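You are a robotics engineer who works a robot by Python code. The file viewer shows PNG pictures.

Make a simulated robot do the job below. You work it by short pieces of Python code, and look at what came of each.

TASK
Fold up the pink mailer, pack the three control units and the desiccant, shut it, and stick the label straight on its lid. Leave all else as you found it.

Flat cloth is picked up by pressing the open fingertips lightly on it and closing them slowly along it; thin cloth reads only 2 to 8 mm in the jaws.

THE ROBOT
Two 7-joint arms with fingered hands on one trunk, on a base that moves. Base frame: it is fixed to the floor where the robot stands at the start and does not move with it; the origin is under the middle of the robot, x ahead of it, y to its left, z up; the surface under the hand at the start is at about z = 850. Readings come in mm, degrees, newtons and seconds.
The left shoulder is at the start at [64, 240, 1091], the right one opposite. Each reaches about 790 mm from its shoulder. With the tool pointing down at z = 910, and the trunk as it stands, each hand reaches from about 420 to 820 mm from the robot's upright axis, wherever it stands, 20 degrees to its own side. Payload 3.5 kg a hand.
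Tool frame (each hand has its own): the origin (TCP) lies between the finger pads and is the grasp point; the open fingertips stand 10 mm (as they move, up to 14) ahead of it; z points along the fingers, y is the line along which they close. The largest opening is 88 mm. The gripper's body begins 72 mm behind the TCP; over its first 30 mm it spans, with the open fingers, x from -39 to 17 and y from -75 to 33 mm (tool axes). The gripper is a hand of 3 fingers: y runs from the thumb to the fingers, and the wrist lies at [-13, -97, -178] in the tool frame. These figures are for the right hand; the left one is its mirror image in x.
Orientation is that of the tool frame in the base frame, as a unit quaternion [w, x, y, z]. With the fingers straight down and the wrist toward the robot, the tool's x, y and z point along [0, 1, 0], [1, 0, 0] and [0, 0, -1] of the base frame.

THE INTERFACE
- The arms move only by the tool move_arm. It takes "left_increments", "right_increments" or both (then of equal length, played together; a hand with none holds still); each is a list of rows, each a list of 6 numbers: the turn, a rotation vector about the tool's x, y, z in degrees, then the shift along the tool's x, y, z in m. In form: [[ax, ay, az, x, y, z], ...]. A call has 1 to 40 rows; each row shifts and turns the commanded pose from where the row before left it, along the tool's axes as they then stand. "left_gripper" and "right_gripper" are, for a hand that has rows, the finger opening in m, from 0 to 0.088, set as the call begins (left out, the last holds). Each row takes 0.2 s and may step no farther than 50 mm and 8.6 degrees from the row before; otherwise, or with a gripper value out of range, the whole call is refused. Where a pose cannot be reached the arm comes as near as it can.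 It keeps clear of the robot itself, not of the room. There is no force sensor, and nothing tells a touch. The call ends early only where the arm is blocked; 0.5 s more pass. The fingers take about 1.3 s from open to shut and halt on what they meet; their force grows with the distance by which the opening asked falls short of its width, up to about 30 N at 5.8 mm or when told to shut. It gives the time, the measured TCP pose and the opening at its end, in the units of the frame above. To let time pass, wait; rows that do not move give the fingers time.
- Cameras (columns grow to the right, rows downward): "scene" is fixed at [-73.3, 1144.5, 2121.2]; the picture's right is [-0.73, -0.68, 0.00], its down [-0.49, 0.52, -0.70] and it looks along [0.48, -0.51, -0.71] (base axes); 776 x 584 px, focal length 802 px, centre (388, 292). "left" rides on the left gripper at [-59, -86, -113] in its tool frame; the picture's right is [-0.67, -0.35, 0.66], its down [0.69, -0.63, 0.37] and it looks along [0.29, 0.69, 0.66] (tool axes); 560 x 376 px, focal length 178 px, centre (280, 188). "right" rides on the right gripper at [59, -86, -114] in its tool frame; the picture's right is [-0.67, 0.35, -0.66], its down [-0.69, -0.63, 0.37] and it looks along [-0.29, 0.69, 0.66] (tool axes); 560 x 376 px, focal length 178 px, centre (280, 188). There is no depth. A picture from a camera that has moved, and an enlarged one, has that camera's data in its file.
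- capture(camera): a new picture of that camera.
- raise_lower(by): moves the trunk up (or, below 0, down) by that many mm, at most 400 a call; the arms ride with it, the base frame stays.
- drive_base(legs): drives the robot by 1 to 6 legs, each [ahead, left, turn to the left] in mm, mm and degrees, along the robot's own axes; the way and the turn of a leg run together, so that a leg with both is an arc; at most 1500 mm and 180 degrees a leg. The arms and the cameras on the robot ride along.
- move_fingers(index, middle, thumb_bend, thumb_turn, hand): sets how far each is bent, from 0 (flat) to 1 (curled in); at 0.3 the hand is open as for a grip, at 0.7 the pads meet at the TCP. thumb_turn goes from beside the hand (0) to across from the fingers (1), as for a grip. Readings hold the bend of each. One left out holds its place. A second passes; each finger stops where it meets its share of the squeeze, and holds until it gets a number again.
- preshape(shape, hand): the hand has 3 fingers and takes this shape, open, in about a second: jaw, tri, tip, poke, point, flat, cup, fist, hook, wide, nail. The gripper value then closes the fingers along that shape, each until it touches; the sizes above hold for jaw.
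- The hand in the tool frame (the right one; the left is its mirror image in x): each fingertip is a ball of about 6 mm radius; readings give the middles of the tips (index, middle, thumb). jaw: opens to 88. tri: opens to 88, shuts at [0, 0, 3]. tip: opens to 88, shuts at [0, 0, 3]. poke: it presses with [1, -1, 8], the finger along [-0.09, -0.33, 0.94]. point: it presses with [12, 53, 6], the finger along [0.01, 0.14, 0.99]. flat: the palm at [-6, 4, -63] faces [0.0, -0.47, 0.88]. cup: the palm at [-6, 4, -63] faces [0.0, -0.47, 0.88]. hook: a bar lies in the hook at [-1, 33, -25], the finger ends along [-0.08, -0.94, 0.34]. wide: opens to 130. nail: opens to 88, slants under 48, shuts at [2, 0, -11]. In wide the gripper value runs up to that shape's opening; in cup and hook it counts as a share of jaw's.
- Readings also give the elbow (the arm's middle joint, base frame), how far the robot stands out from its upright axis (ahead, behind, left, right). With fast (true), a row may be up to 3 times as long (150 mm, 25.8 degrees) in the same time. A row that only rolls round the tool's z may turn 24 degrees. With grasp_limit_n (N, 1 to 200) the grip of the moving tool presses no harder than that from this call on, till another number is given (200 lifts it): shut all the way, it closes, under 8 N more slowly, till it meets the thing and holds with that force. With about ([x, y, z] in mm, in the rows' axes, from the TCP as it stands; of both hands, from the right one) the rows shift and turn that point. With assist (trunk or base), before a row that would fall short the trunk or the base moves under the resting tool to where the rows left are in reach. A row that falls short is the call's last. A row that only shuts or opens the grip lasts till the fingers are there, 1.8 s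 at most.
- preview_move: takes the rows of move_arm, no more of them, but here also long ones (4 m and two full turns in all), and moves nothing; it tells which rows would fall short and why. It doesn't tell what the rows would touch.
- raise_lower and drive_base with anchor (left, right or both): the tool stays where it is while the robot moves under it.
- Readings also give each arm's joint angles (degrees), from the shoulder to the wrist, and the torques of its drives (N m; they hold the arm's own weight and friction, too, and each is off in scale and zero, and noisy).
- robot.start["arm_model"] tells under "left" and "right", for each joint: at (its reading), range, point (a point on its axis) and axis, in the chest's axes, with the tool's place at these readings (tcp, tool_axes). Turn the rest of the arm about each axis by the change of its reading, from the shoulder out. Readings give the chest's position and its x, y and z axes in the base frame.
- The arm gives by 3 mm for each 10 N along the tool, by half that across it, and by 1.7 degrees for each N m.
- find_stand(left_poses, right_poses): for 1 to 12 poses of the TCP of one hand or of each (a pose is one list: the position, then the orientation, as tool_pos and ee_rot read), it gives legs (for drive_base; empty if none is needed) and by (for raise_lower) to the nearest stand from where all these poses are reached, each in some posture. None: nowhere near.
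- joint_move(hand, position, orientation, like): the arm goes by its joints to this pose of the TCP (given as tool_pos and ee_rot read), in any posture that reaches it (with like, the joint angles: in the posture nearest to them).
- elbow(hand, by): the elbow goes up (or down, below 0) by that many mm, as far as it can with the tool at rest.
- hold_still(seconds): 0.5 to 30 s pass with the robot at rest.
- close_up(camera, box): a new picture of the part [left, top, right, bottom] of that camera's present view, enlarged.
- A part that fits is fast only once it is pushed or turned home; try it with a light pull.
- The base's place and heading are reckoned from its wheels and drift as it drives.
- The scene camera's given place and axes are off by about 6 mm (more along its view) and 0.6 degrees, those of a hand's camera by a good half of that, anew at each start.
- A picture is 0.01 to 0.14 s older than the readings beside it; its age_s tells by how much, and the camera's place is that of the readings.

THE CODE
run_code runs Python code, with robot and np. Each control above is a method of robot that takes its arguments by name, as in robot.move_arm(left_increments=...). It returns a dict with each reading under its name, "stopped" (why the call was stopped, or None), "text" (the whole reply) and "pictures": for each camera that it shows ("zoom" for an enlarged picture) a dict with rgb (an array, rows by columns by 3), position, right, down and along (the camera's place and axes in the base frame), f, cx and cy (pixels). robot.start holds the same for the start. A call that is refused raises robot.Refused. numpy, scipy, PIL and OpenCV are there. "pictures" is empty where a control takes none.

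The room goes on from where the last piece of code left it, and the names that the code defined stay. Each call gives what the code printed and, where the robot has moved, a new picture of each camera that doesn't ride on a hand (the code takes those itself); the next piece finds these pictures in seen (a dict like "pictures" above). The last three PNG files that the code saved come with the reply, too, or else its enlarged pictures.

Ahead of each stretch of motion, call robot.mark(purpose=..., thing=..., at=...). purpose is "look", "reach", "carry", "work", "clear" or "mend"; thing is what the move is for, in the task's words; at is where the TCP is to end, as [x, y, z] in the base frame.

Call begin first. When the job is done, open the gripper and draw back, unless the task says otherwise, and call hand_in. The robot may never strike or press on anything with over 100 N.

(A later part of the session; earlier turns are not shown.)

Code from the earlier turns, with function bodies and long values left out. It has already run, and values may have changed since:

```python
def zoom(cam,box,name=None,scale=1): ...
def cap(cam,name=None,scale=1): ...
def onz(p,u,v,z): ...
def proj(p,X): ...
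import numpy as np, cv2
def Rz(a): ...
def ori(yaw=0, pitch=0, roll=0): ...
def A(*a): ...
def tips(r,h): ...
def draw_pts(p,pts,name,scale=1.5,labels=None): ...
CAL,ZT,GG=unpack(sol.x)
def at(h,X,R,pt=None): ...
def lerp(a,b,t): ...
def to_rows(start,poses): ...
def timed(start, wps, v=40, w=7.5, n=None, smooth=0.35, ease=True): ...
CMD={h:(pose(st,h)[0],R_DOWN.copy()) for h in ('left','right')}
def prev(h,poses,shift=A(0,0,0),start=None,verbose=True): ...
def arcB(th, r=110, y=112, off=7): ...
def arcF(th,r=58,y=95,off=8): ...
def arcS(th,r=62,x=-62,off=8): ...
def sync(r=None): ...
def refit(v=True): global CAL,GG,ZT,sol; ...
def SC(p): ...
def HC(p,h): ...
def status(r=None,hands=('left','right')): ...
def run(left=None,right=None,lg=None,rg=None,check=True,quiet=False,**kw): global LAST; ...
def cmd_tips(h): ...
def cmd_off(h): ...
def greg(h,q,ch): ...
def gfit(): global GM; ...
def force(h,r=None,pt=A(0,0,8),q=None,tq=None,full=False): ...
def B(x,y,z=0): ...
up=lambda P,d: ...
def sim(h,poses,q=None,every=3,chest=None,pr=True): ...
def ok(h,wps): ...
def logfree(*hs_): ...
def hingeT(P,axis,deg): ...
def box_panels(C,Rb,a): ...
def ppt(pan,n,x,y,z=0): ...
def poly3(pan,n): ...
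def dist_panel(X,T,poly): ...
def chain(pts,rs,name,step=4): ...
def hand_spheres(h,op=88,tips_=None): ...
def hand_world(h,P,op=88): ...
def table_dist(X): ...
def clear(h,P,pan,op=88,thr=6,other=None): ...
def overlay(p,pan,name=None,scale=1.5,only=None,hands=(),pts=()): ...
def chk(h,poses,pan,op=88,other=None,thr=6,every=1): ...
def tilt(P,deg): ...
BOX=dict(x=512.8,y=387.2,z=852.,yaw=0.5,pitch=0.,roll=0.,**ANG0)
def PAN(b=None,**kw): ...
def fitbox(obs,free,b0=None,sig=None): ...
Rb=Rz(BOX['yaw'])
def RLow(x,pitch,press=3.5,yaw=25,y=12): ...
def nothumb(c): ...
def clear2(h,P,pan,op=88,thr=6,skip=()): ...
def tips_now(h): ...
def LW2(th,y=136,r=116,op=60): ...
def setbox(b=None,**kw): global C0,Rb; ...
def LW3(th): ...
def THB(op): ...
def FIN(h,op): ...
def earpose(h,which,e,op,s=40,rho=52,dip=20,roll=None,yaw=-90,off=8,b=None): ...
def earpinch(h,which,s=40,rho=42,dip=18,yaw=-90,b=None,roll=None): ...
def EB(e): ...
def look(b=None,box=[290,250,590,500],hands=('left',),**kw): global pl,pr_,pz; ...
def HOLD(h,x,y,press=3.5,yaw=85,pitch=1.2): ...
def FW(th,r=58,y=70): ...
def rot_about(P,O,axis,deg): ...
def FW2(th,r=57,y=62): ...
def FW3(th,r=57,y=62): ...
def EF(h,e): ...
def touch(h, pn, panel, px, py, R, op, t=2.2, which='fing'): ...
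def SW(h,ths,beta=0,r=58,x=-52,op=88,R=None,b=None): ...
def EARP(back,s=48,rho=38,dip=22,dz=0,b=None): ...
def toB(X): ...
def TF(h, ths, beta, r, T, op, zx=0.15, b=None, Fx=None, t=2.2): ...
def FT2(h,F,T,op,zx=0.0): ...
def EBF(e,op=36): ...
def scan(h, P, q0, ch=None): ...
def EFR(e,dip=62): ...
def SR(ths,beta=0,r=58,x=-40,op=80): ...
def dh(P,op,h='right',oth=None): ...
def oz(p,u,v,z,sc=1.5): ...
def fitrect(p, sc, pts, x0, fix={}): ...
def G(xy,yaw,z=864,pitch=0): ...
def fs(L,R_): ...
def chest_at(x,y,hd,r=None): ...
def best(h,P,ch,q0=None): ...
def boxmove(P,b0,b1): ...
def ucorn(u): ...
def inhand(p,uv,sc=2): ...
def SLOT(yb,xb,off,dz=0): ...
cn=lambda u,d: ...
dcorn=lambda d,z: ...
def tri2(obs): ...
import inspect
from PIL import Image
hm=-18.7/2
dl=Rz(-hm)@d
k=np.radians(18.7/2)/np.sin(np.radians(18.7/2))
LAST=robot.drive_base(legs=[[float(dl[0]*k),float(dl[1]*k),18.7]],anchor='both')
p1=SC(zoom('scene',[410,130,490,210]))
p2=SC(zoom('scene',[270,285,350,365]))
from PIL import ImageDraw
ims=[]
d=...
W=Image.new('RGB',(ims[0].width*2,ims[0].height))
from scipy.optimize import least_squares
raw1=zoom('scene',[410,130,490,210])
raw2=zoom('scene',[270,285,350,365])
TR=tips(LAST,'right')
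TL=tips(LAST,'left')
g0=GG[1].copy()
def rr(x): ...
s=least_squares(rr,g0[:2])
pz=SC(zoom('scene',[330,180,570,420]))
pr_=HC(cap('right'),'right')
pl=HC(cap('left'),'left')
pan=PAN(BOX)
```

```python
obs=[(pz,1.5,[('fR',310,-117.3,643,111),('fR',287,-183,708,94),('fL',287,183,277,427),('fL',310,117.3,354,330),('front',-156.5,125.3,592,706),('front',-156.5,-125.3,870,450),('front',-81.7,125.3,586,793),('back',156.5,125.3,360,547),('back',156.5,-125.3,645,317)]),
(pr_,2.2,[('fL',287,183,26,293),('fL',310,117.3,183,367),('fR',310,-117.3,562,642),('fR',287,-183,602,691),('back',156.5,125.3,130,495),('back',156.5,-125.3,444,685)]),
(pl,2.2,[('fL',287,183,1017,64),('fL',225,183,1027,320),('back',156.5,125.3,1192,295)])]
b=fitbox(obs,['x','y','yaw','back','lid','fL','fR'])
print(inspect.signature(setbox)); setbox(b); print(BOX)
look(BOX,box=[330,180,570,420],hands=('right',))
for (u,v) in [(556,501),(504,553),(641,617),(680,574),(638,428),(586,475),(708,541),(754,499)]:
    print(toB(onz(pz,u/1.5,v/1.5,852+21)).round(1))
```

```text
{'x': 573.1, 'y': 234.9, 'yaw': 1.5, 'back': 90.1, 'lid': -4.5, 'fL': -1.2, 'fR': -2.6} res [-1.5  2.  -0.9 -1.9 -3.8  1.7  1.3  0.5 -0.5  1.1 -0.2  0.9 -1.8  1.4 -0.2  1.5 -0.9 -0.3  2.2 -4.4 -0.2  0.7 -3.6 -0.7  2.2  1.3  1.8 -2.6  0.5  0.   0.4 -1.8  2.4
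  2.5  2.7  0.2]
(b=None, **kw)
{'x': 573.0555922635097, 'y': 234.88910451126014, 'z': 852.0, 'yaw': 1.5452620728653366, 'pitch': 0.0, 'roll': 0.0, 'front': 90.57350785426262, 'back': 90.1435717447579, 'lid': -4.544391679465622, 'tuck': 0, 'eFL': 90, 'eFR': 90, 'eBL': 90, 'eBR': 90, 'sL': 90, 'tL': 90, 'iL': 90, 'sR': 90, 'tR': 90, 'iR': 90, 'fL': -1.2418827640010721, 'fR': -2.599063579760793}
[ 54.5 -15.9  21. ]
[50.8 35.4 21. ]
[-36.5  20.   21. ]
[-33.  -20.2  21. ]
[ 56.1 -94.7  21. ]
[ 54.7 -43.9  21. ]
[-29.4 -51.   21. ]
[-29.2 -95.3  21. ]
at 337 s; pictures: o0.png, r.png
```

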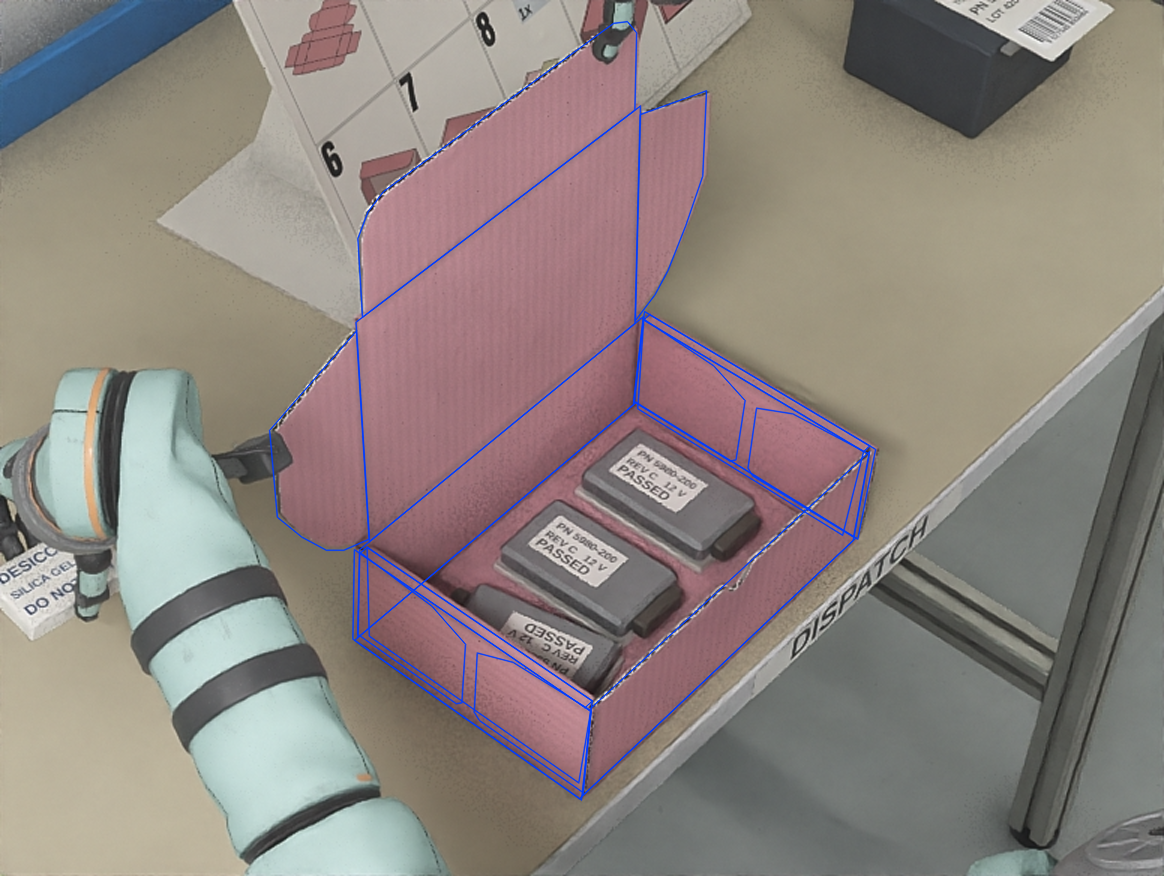

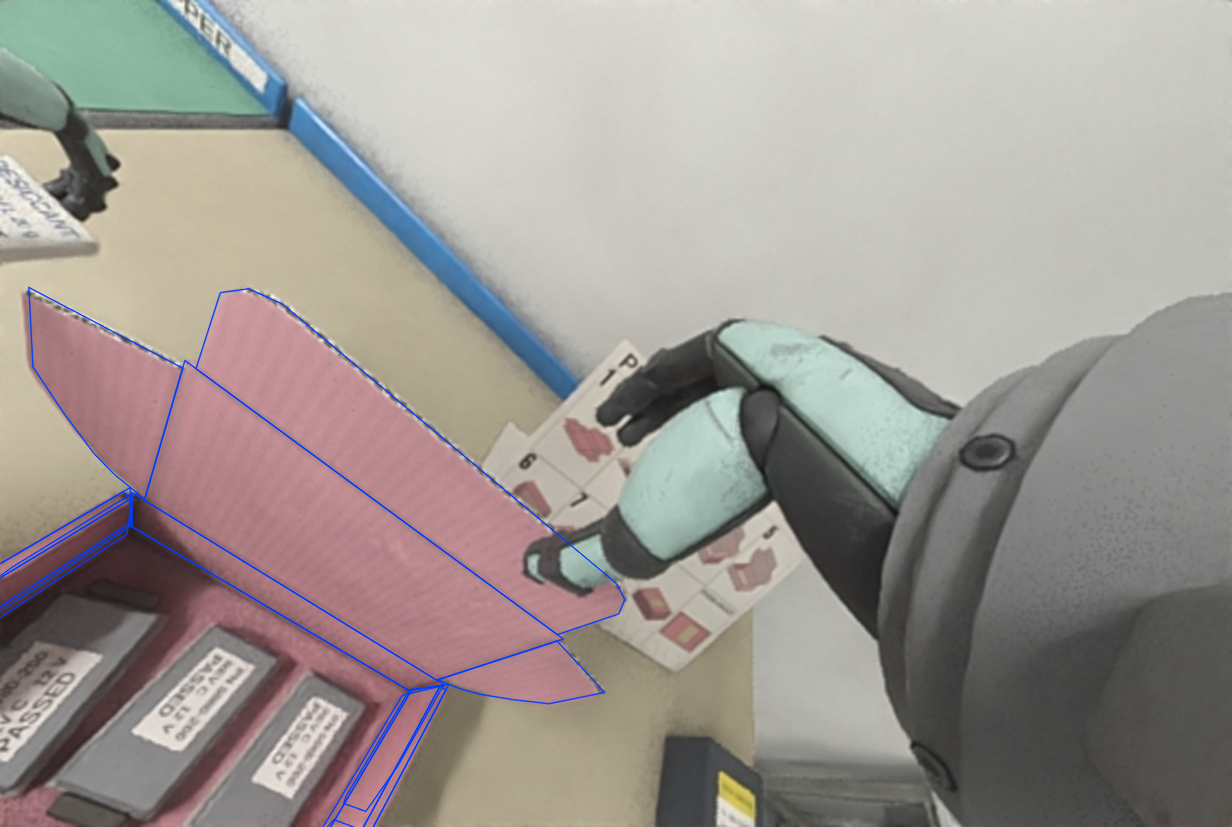

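```python
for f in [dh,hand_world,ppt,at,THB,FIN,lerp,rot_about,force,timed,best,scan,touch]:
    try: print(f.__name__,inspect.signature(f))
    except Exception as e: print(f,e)
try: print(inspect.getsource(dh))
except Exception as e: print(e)
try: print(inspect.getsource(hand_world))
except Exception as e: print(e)
X,r,nm=hand_world('right',(A(0,0,0),np.eye(3)),40)
for a,b_,c in zip(X,r,nm): print(c,a.round(),b_,end='; ')
print()
pan=PAN(BOX); T=pan['tuck'][0]; print(type(T),T)
z=zoom('scene',[335,70,505,270]); Image.fromarray(z['rgb']).resize((1164,876),Image.LANCZOS).save('card.png')
```

```text
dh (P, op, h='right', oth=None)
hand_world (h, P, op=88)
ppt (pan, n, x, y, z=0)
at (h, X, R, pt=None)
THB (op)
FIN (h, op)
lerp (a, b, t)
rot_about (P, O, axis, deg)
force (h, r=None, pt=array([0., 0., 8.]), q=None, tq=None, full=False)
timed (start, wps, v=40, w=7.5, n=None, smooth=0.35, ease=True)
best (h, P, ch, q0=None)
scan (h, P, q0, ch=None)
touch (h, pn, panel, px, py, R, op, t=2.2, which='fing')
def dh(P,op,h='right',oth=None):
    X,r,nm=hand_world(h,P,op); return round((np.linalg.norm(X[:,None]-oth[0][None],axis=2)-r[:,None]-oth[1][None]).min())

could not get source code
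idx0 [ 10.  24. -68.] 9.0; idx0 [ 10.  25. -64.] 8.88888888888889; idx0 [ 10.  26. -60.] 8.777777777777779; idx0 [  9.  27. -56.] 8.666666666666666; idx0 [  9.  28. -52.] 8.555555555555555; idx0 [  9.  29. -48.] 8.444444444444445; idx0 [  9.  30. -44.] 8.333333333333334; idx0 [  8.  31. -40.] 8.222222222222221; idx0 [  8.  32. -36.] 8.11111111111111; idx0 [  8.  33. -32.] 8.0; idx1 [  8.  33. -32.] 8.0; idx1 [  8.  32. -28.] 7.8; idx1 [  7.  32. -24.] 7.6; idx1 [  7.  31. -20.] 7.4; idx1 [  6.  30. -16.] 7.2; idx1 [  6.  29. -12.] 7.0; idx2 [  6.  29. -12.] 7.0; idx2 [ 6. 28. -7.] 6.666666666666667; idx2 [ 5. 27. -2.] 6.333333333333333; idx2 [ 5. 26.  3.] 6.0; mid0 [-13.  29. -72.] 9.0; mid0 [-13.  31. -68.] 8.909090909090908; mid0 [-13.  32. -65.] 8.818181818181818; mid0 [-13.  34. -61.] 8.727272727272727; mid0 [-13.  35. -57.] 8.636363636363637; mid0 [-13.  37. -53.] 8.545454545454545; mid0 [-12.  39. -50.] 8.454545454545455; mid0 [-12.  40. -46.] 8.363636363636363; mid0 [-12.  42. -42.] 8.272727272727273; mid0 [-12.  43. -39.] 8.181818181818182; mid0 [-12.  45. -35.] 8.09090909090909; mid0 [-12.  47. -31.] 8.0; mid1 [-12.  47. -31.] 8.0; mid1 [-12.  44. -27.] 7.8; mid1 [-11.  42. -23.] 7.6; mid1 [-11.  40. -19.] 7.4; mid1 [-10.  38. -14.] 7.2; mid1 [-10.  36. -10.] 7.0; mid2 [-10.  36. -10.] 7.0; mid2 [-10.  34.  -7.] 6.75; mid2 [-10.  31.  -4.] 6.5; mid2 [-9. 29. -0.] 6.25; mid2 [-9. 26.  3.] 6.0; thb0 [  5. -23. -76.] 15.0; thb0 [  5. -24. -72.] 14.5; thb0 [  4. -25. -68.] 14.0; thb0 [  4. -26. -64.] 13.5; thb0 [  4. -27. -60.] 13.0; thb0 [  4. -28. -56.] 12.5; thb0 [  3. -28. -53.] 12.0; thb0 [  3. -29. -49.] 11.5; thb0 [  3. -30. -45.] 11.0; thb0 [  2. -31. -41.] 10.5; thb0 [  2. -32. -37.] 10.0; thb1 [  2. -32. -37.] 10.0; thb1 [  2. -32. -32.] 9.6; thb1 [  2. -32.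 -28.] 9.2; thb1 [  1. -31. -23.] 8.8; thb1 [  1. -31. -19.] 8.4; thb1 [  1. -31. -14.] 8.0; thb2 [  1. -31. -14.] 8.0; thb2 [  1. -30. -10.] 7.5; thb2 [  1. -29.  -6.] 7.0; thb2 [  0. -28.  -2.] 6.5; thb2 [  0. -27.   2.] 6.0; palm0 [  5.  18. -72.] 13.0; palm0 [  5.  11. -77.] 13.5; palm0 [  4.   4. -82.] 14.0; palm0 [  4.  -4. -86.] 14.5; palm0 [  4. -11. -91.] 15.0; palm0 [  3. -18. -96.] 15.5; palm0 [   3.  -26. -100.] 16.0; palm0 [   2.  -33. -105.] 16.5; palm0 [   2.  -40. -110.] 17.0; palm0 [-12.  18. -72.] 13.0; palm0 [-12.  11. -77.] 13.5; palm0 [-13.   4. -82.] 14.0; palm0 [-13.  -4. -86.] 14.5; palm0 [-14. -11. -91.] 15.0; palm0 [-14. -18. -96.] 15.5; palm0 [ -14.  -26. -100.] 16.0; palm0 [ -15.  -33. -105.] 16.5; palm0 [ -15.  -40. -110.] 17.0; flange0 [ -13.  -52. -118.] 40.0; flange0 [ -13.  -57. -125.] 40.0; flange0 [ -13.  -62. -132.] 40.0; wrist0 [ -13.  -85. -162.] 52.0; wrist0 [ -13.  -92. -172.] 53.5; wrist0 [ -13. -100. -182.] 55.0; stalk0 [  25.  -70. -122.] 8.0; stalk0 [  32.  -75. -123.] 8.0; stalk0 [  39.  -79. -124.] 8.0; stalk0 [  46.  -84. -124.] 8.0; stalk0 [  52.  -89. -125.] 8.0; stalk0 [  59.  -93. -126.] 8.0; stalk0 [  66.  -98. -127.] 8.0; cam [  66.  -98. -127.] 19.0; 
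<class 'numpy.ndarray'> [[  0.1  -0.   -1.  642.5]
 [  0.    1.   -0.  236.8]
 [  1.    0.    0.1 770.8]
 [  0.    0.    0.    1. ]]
at 337 s; pictures: card.png
```

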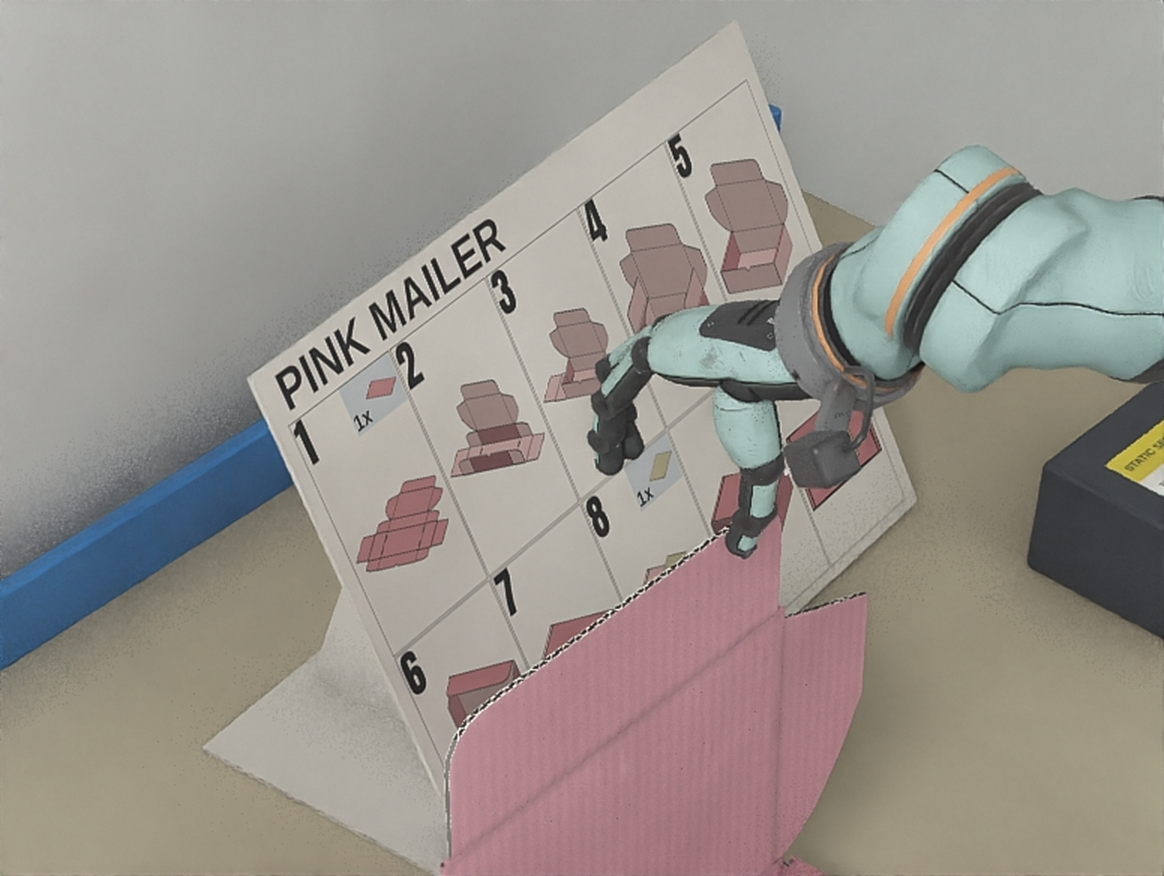

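```python
pan=PAN(BOX)
LD=(B(-6,5,31.5),Rb@ori(-90))
Lw=[(B(60,262,150),Rb@ori(-45)),(B(-8,170,150),Rb@ori(-82)),(B(-8,40,125),Rb@ori(-90)),(B(-6,6,85),Rb@ori(-90)),(B(-6,5,38),Rb@ori(-90))]
Lp=timed(CMD['left'],Lw,v=36)
print(len(Lp),ok('left',Lp))
for i,P in enumerate(Lp):
    c=clear2('left',P,pan,40,14)
    # desiccant corners
    D=np.array([P[0]+P[1]@A(a,b_,11) for a in(-36,36) for b_ in(-21,21)])
    dm=min(dist_panel(D,T,poly).min() for n,(T,poly) in pan.items() if n!='floor')
    print(i,toB(P[0]).round(),round(dm),c)
o=sim('left',Lp,every=4)
def tuckpose(th,lid,pitch,y=-48,s=371.5):
    pn=PAN(BOX,lid=lid,tuck=th); R=Rb@ori(0,pitch); X=ppt(pn,'tuck',s,y); return (X-R@A(0,0,3),R),pn
oth=hand_world('left',LD,40)
seq=[(0,-4.5,0),(10,-6,14),(25,-10,23),(45,-14,34),(65,-17,46),(85,-19,58),(100,-20,67)]
PP=[]
for th,lid,pt in seq:
    P,pn=tuckpose(th,lid,pt); PP.append(P); print(th,toB(P[0]).round(),dh(P,3,'right',oth),clear2('right',P,{k:v for k,v in pn.items() if k!='tuck'},3,15), clear2('left',LD,pn,40,15))
o=sim('right',PP,every=1)
```

```text
18 every row is in reach
0 [142. 281. 133.] 74 []
1 [124. 276. 137.] 68 []
2 [106. 272. 141.] 52 []
3 [ 87. 268. 145.] 44 []
4 [ 69. 263. 148.] 48 []
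5 [ 54. 252. 150.] 56 []
6 [ 40. 235. 150.] 55 []
7 [ 27. 218. 150.] 38 []
8 [ 14. 200. 150.] 35 []
9 [  1. 182. 150.] 46 []
10 [ -7. 158. 147.] 55 []
11 [ -8. 126. 142.] 55 []
12 [ -8.  93. 135.] 47 []
13 [ -8.  60. 128.] 56 []
14 [ -7.  32. 113.] 46 []
15 [-6. 12. 87.] 39 []
16 [-6.  5. 55.] 39 []
17 [-6.  5. 38.] 39 []
0 [ 55.  40. -18.  70.  71. -88.  31.] elb [ 348.  612. 1081.] 
4 [ 47.  47. -15.  85.  95. -95.  12.] elb [ 314.  652. 1073.] 
8 [  48.   46.  -20.   91.  112. -101.   -2.] elb [ 318.  647. 1074.] 
12 [  55.   36.  -30.   89.  113. -101.   -7.] elb [ 353.  592. 1070.] 
16 [ 55.  22. -37.  76. 100. -91. -17.] elb [ 359.  519. 1039.] 
17 [ 54.  21. -37.  74.  98. -89. -20.] elb [ 356.  517. 1032.] 
0 [ 98. -48. 292.] 128 [] []
10 [ 93. -48. 292.] 123 [] []
25 [ 93. -48. 288.] 110 [] []
45 [ 89. -48. 280.] 87 [] []
65 [ 84. -48. 267.] 65 [] []
85 [ 80. -48. 250.] 49 [] []
100 [ 78. -48. 235.] 40 [] ['tuck:wrist0 10']
0 [  94.   33.  -56.   73.   90. -104.   87.] elb [ 413.  -48. 1240.] 
1 [ 90.  37. -59.  89.  74. -99.  96.] elb [ 407.  -78. 1226.] 
2 [ 87.  39. -60.  96.  62. -97. 101.] elb [ 404.  -90. 1212.] 
3 [ 82.  39. -62. 103.  46. -96. 107.] elb [ 400. -100. 1188.] 
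4 [ 75.  39. -65. 107.  27. -96. 113.] elb [ 392. -107. 1152.] 
5 [ 68.  37. -68. 107.   6. -95. 118.] elb [ 381. -108. 1114.] 
6 [ 63.  34. -69. 104. -11. -93. 122.] elb [ 370. -104. 1083.]
at 337 s; pictures: scene
```

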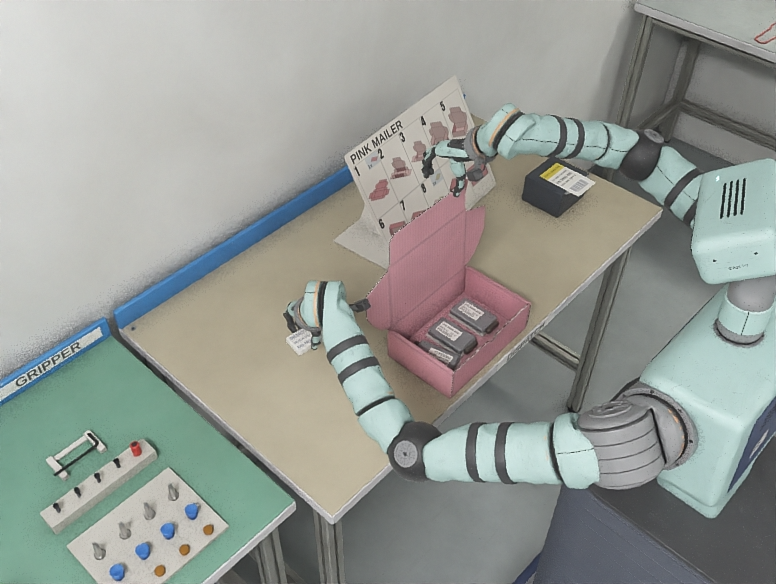

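```python
Lw=[(B(60,262,150),Rb@ori(-45)),(B(-10,170,150),Rb@ori(-82)),(B(-10,40,125),Rb@ori(-90)),(B(-10,6,85),Rb@ori(-90)),(B(-10,5,36),Rb@ori(-90))]
Lp=timed(CMD['left'],Lw,v=36)+[(B(-10,5,31.5),Rb@ori(-90)),(B(-10,5,29.5),Rb@ori(-90))]
P0,_=tuckpose(0,-4.5,0)
Rp=timed(CMD['right'],[(P0[0]+A(1,3,30),Rb@ori(0,2)),P0],v=14)
Rp=[CMD['right']]*(len(Lp)-len(Rp))+Rp
for P in Rp[-8:]: print(toB(P[0]).round(),clear2('right',P,pan,30,12))
robot.mark(purpose='carry',thing='desiccant',at=[float(v) for v in Lp[-1][0]])
run(left=Lp,right=Rp,rg=30)
print(force('left'))
look(BOX,box=[330,160,570,400],hands=('left','right'))
```

```text
[ 93. -30. 351.] []
[ 93. -30. 351.] []
[ 95. -33. 346.] []
[ 97. -39. 335.] []
[ 98. -44. 323.] []
[ 99. -46. 311.] []
[ 98. -47. 298.] []
[ 98. -48. 292.] []
t 341.6 rows 20
left pos [561.5 237.4 883.9] err [-1.4 -2.2  2.4] rot [ 0.1 -0.2 -0.2] open 37.2 q [ 50.  16. -30.  76.  93. -96. -18.] elb [ 338.  502. 1010.]
right pos [ 671.7  188.6 1144.6] err [-0.5 -0.9  0.4] rot [-0.2 -0.2 -0. ] open 28.2 q [  94.   33.  -56.   75.   90. -104.   88.] elb [ 411.  -51. 1242.]
[0.2 0.8 6.1]
at 342 s; pictures: scene, o0.png, l.png, r.png
```

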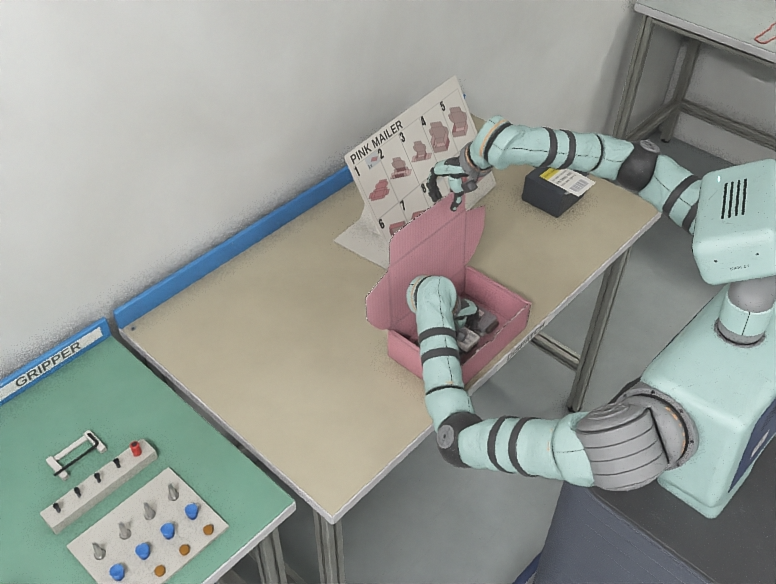

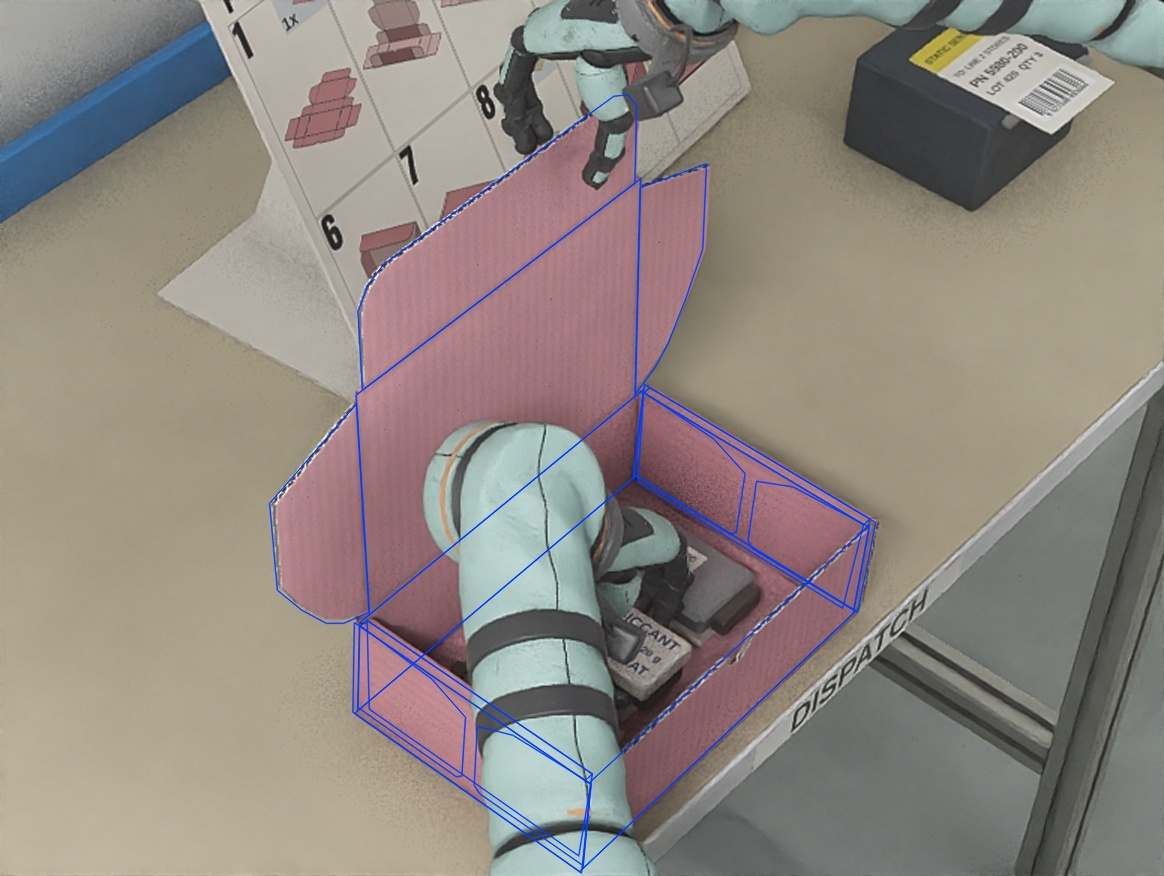

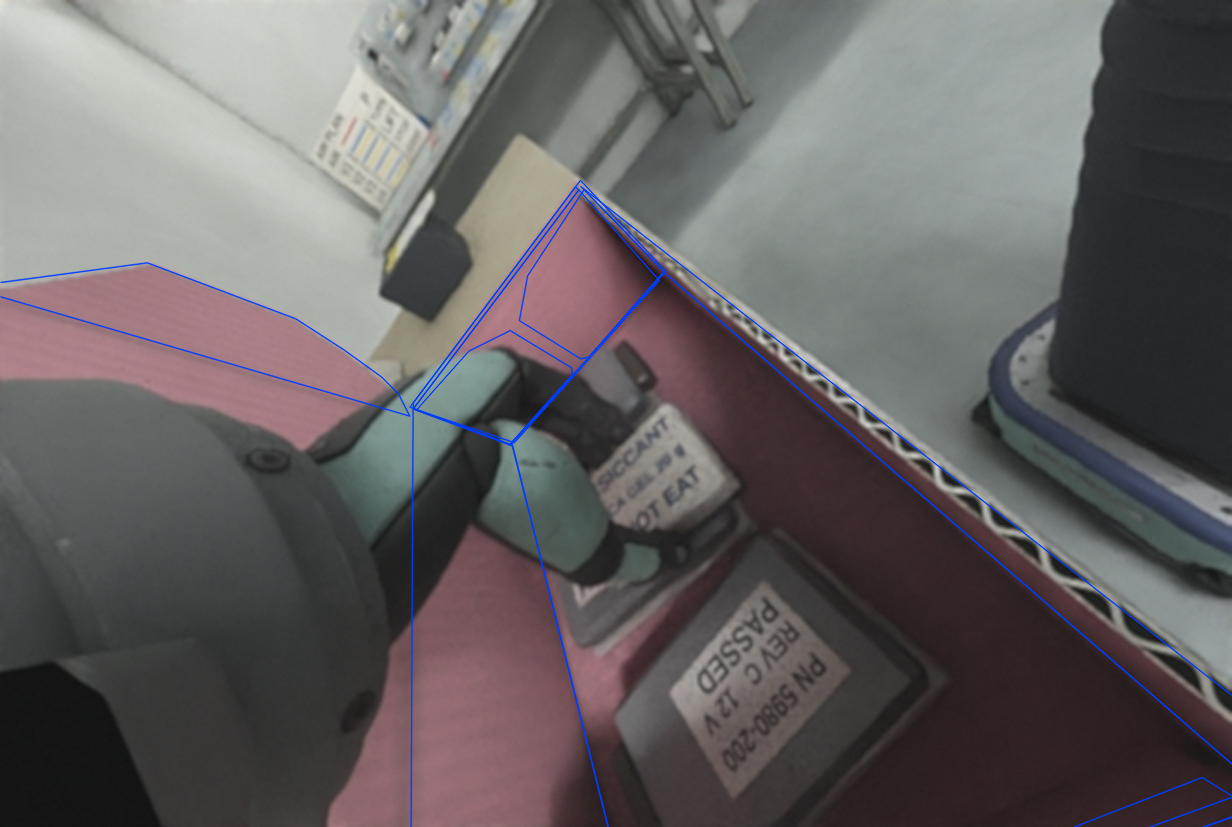

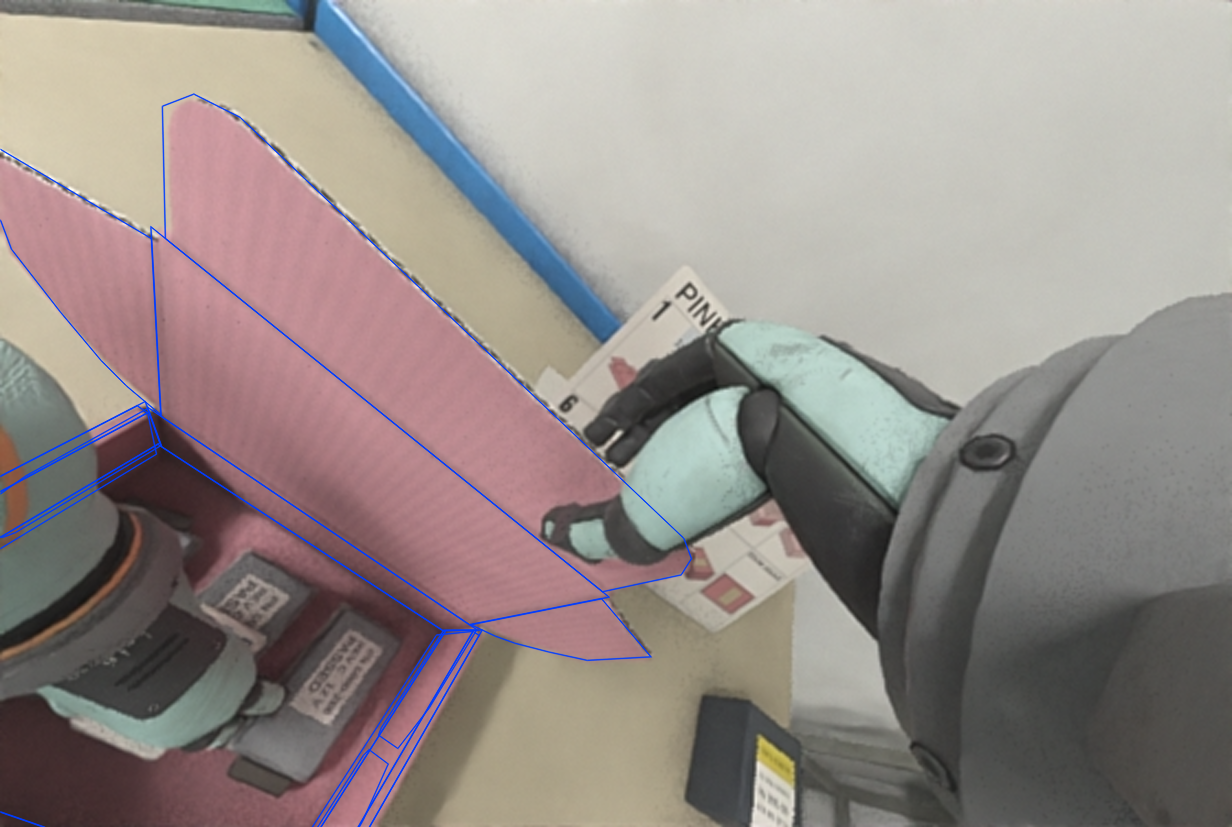

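```python
robot.mark(purpose='reach',thing="mailer's tuck flap",at=[float(v) for v in CMD['right'][0]])
run(right=[CMD['right']],rg=0)
print(LAST['right_fingertips'],force('right'))
T=tips(LAST,'right'); Tm=np.linalg.inv(PAN(BOX)['tuck'][0]); print([(Tm@np.r_[t,1])[:3].round(1) for t in T])
look(BOX,box=[390,150,510,270],hands=('right',))
```

```text
t 343.1 rows 1
left pos [561.6 237.3 883.9] err [-1.3 -2.3  2.4] rot [ 0.1 -0.2 -0.2] open 37.3 q [ 50.  16. -30.  76.  93. -96. -18.] elb [ 338.  502. 1010.]
right pos [ 672.   188.9 1143.2] err [-0.2 -0.6 -1. ] rot [-0.2 -0.1 -0. ] open 1.8 q [  94.   33.  -56.   75.   90. -104.   88.] elb [ 408.  -49. 1240.]
[[6.2, 2.9, 3.3], [-8.9, 4.6, 2.9], [0.9, -7.5, 2.1]] [-1.2 -0.2 -0.8]
[array([370.4, -42.5,  -2.7]), array([371. , -57.6,  -4.3]), array([370.8, -47.7,   7.8])]
at 343 s; pictures: scene, o0.png, r.png
```

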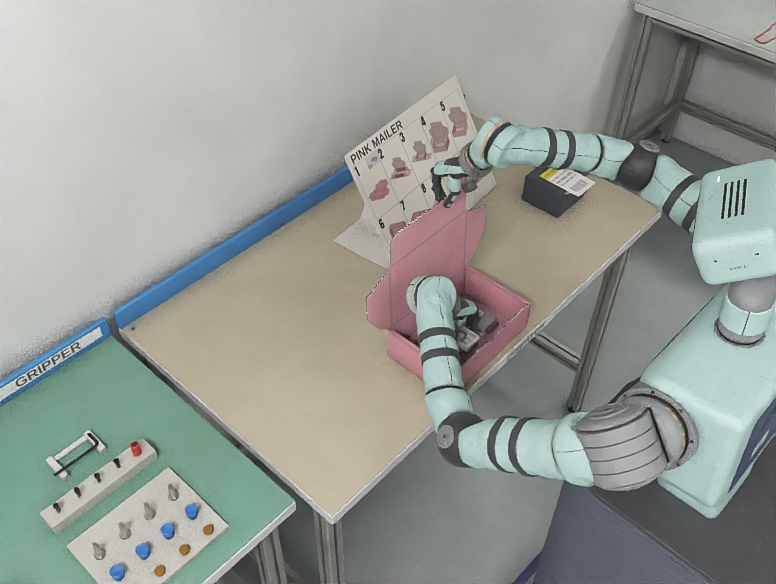

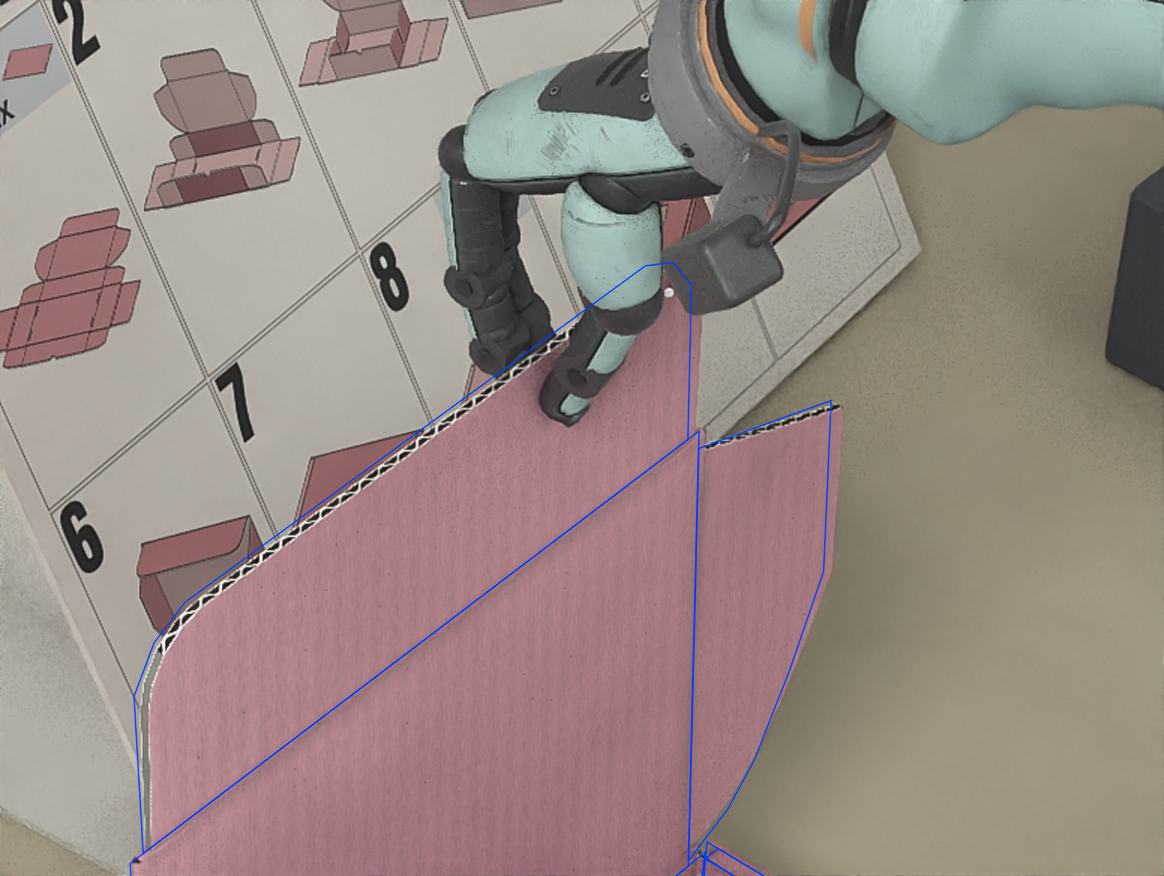

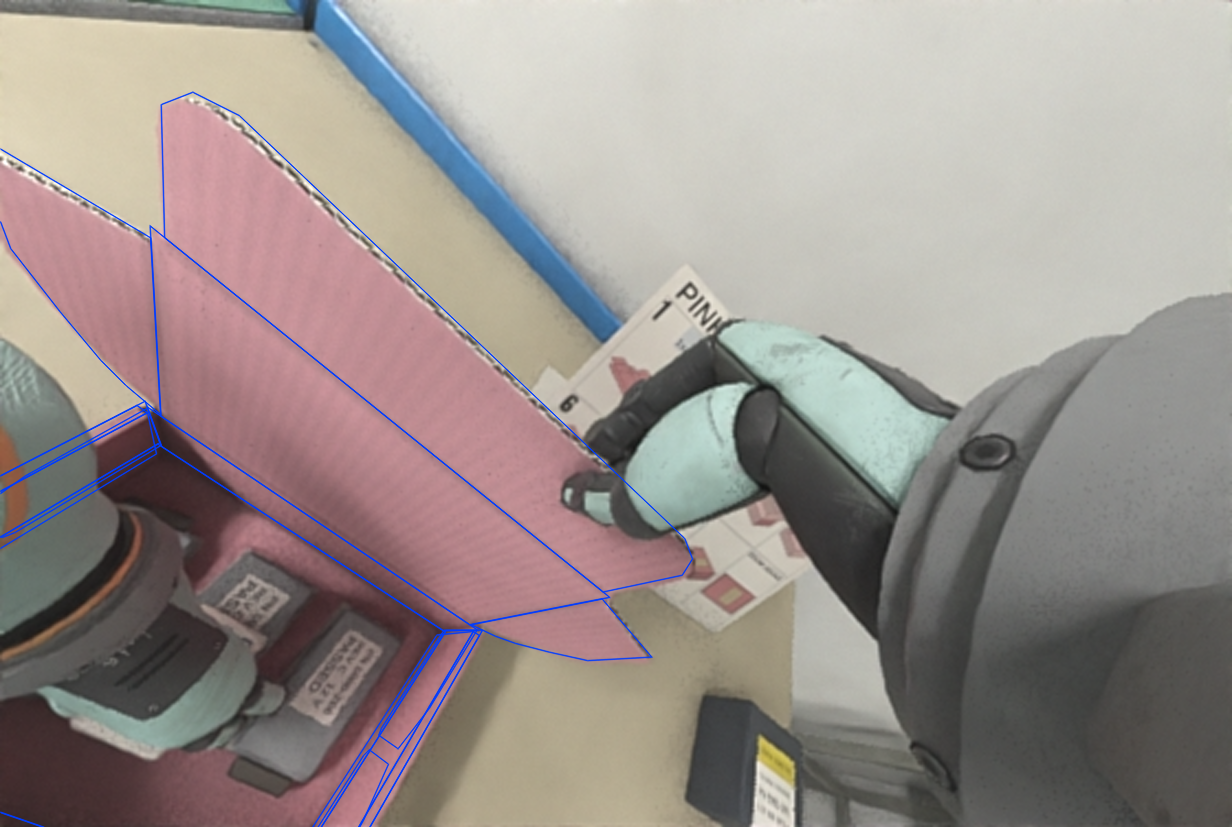

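```python
seq=[(3,-4,5),(8,-4,11),(15,-6,17),(24,-8.5,23),(34,-11,29),(45,-14,35)]
Rp=[tuckpose(th,lid,pt,s=371)[0] for th,lid,pt in seq]
robot.mark(purpose='work',thing="mailer's tuck flap",at=[float(v) for v in tuckpose(100,-20,67)[0][0]])
run(right=Rp)
print(LAST['right_fingertips'],force('right'),force('left'))
look(BOX,box=[350,150,550,350],hands=('right',),lid=-14,tuck=45)
```

```text
t 344.8 rows 6
left pos [559.8 238.6 884.1] err [-3.1 -1.   2.6] rot [ 0.1 -0.3 -0.2] open 38.0 q [ 50.  16. -30.  76.  93. -96. -19.] elb [ 341.  501. 1010.]
right pos [ 661.4  188.7 1139.6] err [-2.5 -0.6  8.4] rot [-0.1 -0.4  0. ] open 1.1 q [ 82.  40. -62. 104.  46. -97. 108.] elb [ 396. -100. 1191.]
[[6.6, 5.3, 4.4], [-9.1, 4.6, 3.4], [1.1, -4.2, -0.1]] [-3.  -0.7 16.5] [-0.1  0.9  3.4]
at 345 s; pictures: scene, o0.png, r.png
```

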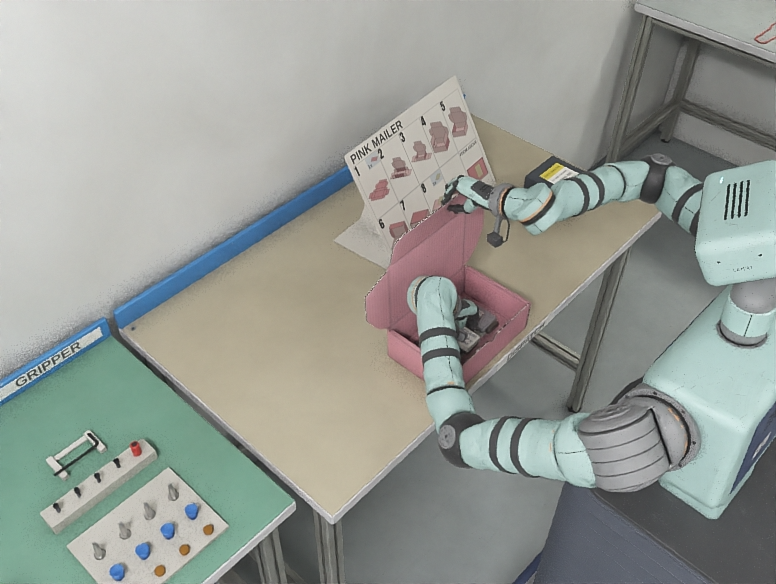

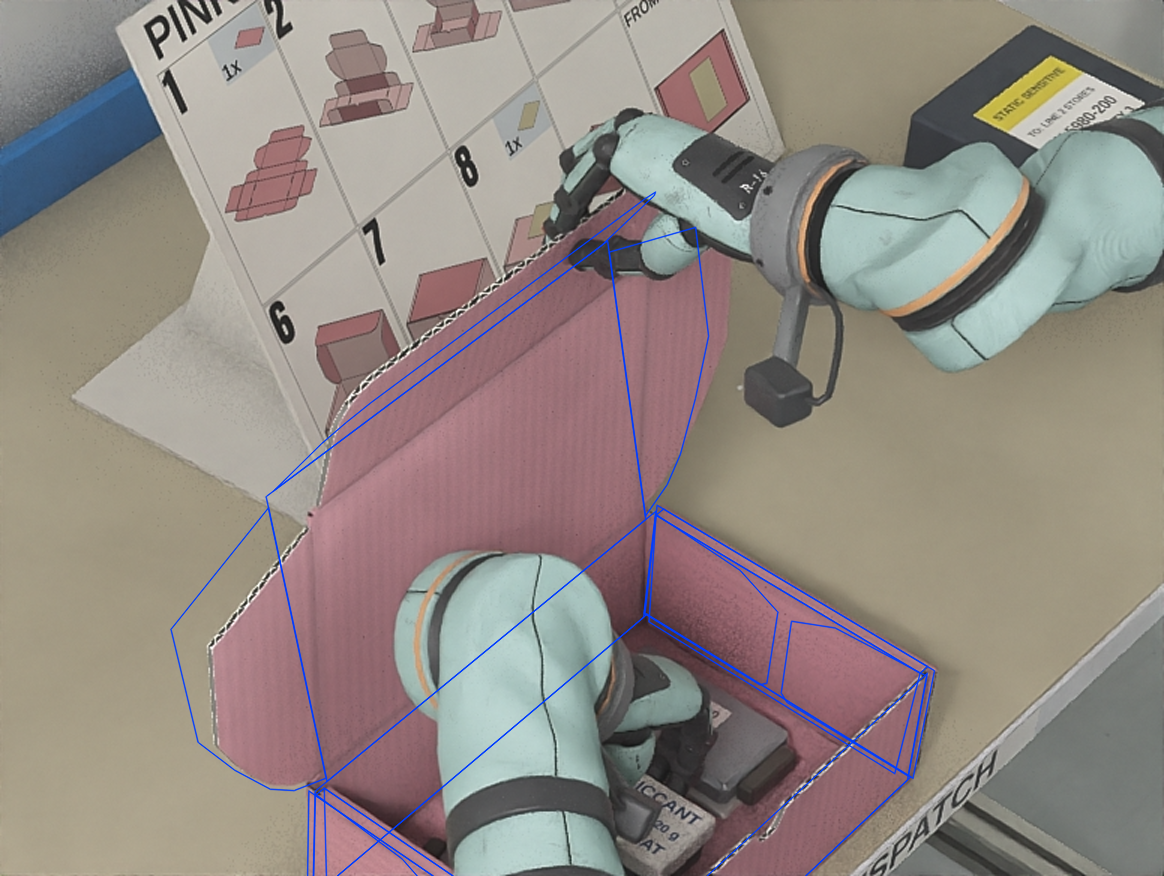

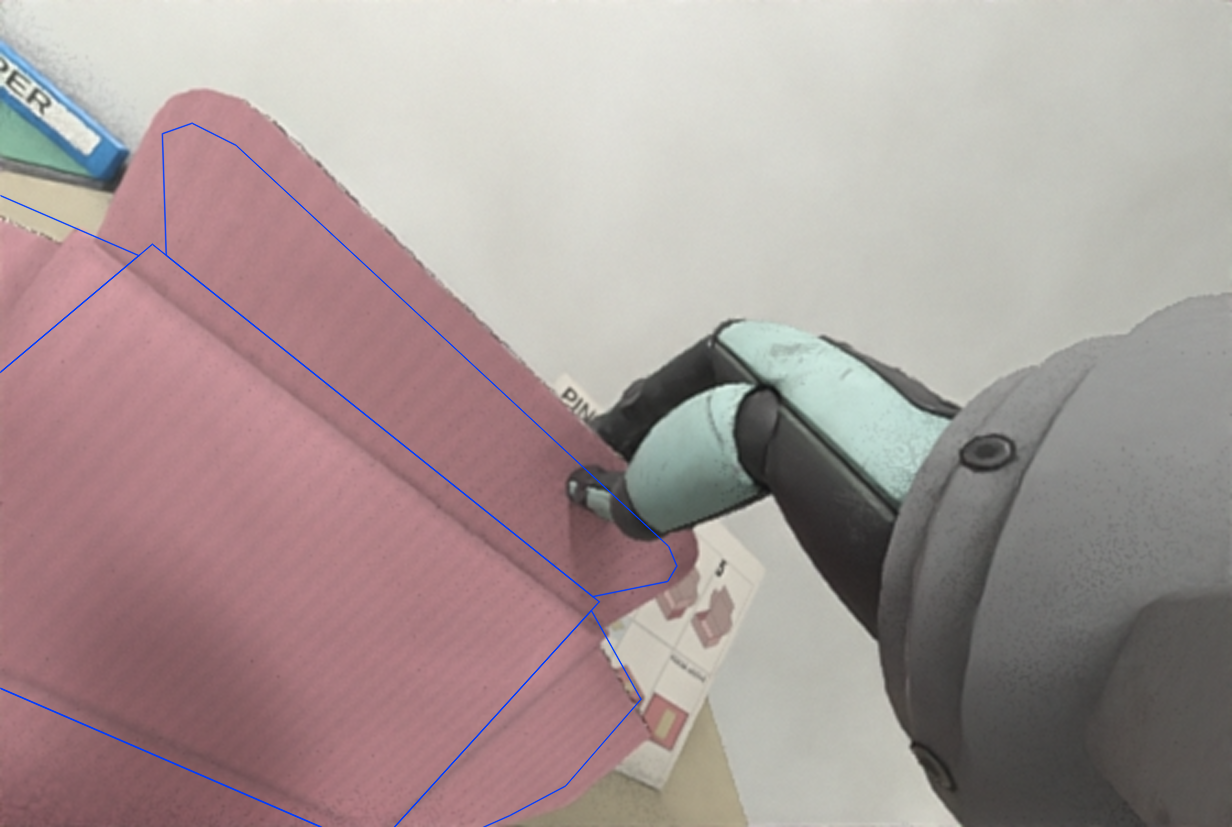

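```python
obs=[(pz,1.5,[('lid',316,117.3,311,515),('fL',287,183,211,648),('fL',310,117.3,305,530),('back',156.5,125.3,318,787),('front',-156.5,-125.3,925,673),('back',156.5,-125.3,655,512)]),
(pr_,2.2,[('lid',316,112.3,97,238),('fR',310,-117.3,603,640),('fR',287,-183,652,737)])]
b=fitbox(obs,['x','y','back','lid'],sig={'x':3,'y':3,'back':3})
T=tips(LAST,'right')
for th in (10,15,20,25):
    Tm=np.linalg.inv(PAN(b,tuck=th)['tuck'][0]); print(th,[(Tm@np.r_[t,1])[:3].round(1) for t in T])
print(force('right',full=True))
look(b,box=[350,150,550,350],hands=('right',),tuck=17)
```

```text
{'x': 574.0, 'y': 234.5, 'back': 90.9, 'lid': -5.9} res [-1.   0.4 -2.3 -0.9  1.9 -1.5 -0.9  1.7  0.6 -0.5  0.8 -0.6 -0.8  1.2 -1.7  2.6  0.5 -2.8]
10 [array([369.3, -41.5,  -3.2]), array([369.9, -57.2,  -2.1]), array([368.4, -47. ,   7.3])]
15 [array([368.8, -41.5,  -7.8]), array([369.5, -57.2,  -6.8]), array([368.8, -47. ,   2.7])]
20 [array([368. , -41.5, -12.4]), array([368.7, -57.2, -11.4]), array([368.9, -47. ,  -1.9])]
25 [array([366.7, -41.5, -16.9]), array([367.5, -57.2, -15.9]), array([368.5, -47. ,  -6.5])]
(array([-3. , -0.7, 16.5]), array([-0.8, -0.1,  0.1,  0.1, -0.1,  0. , -0. ]))
at 345 s; pictures: o0.png, r.png
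```

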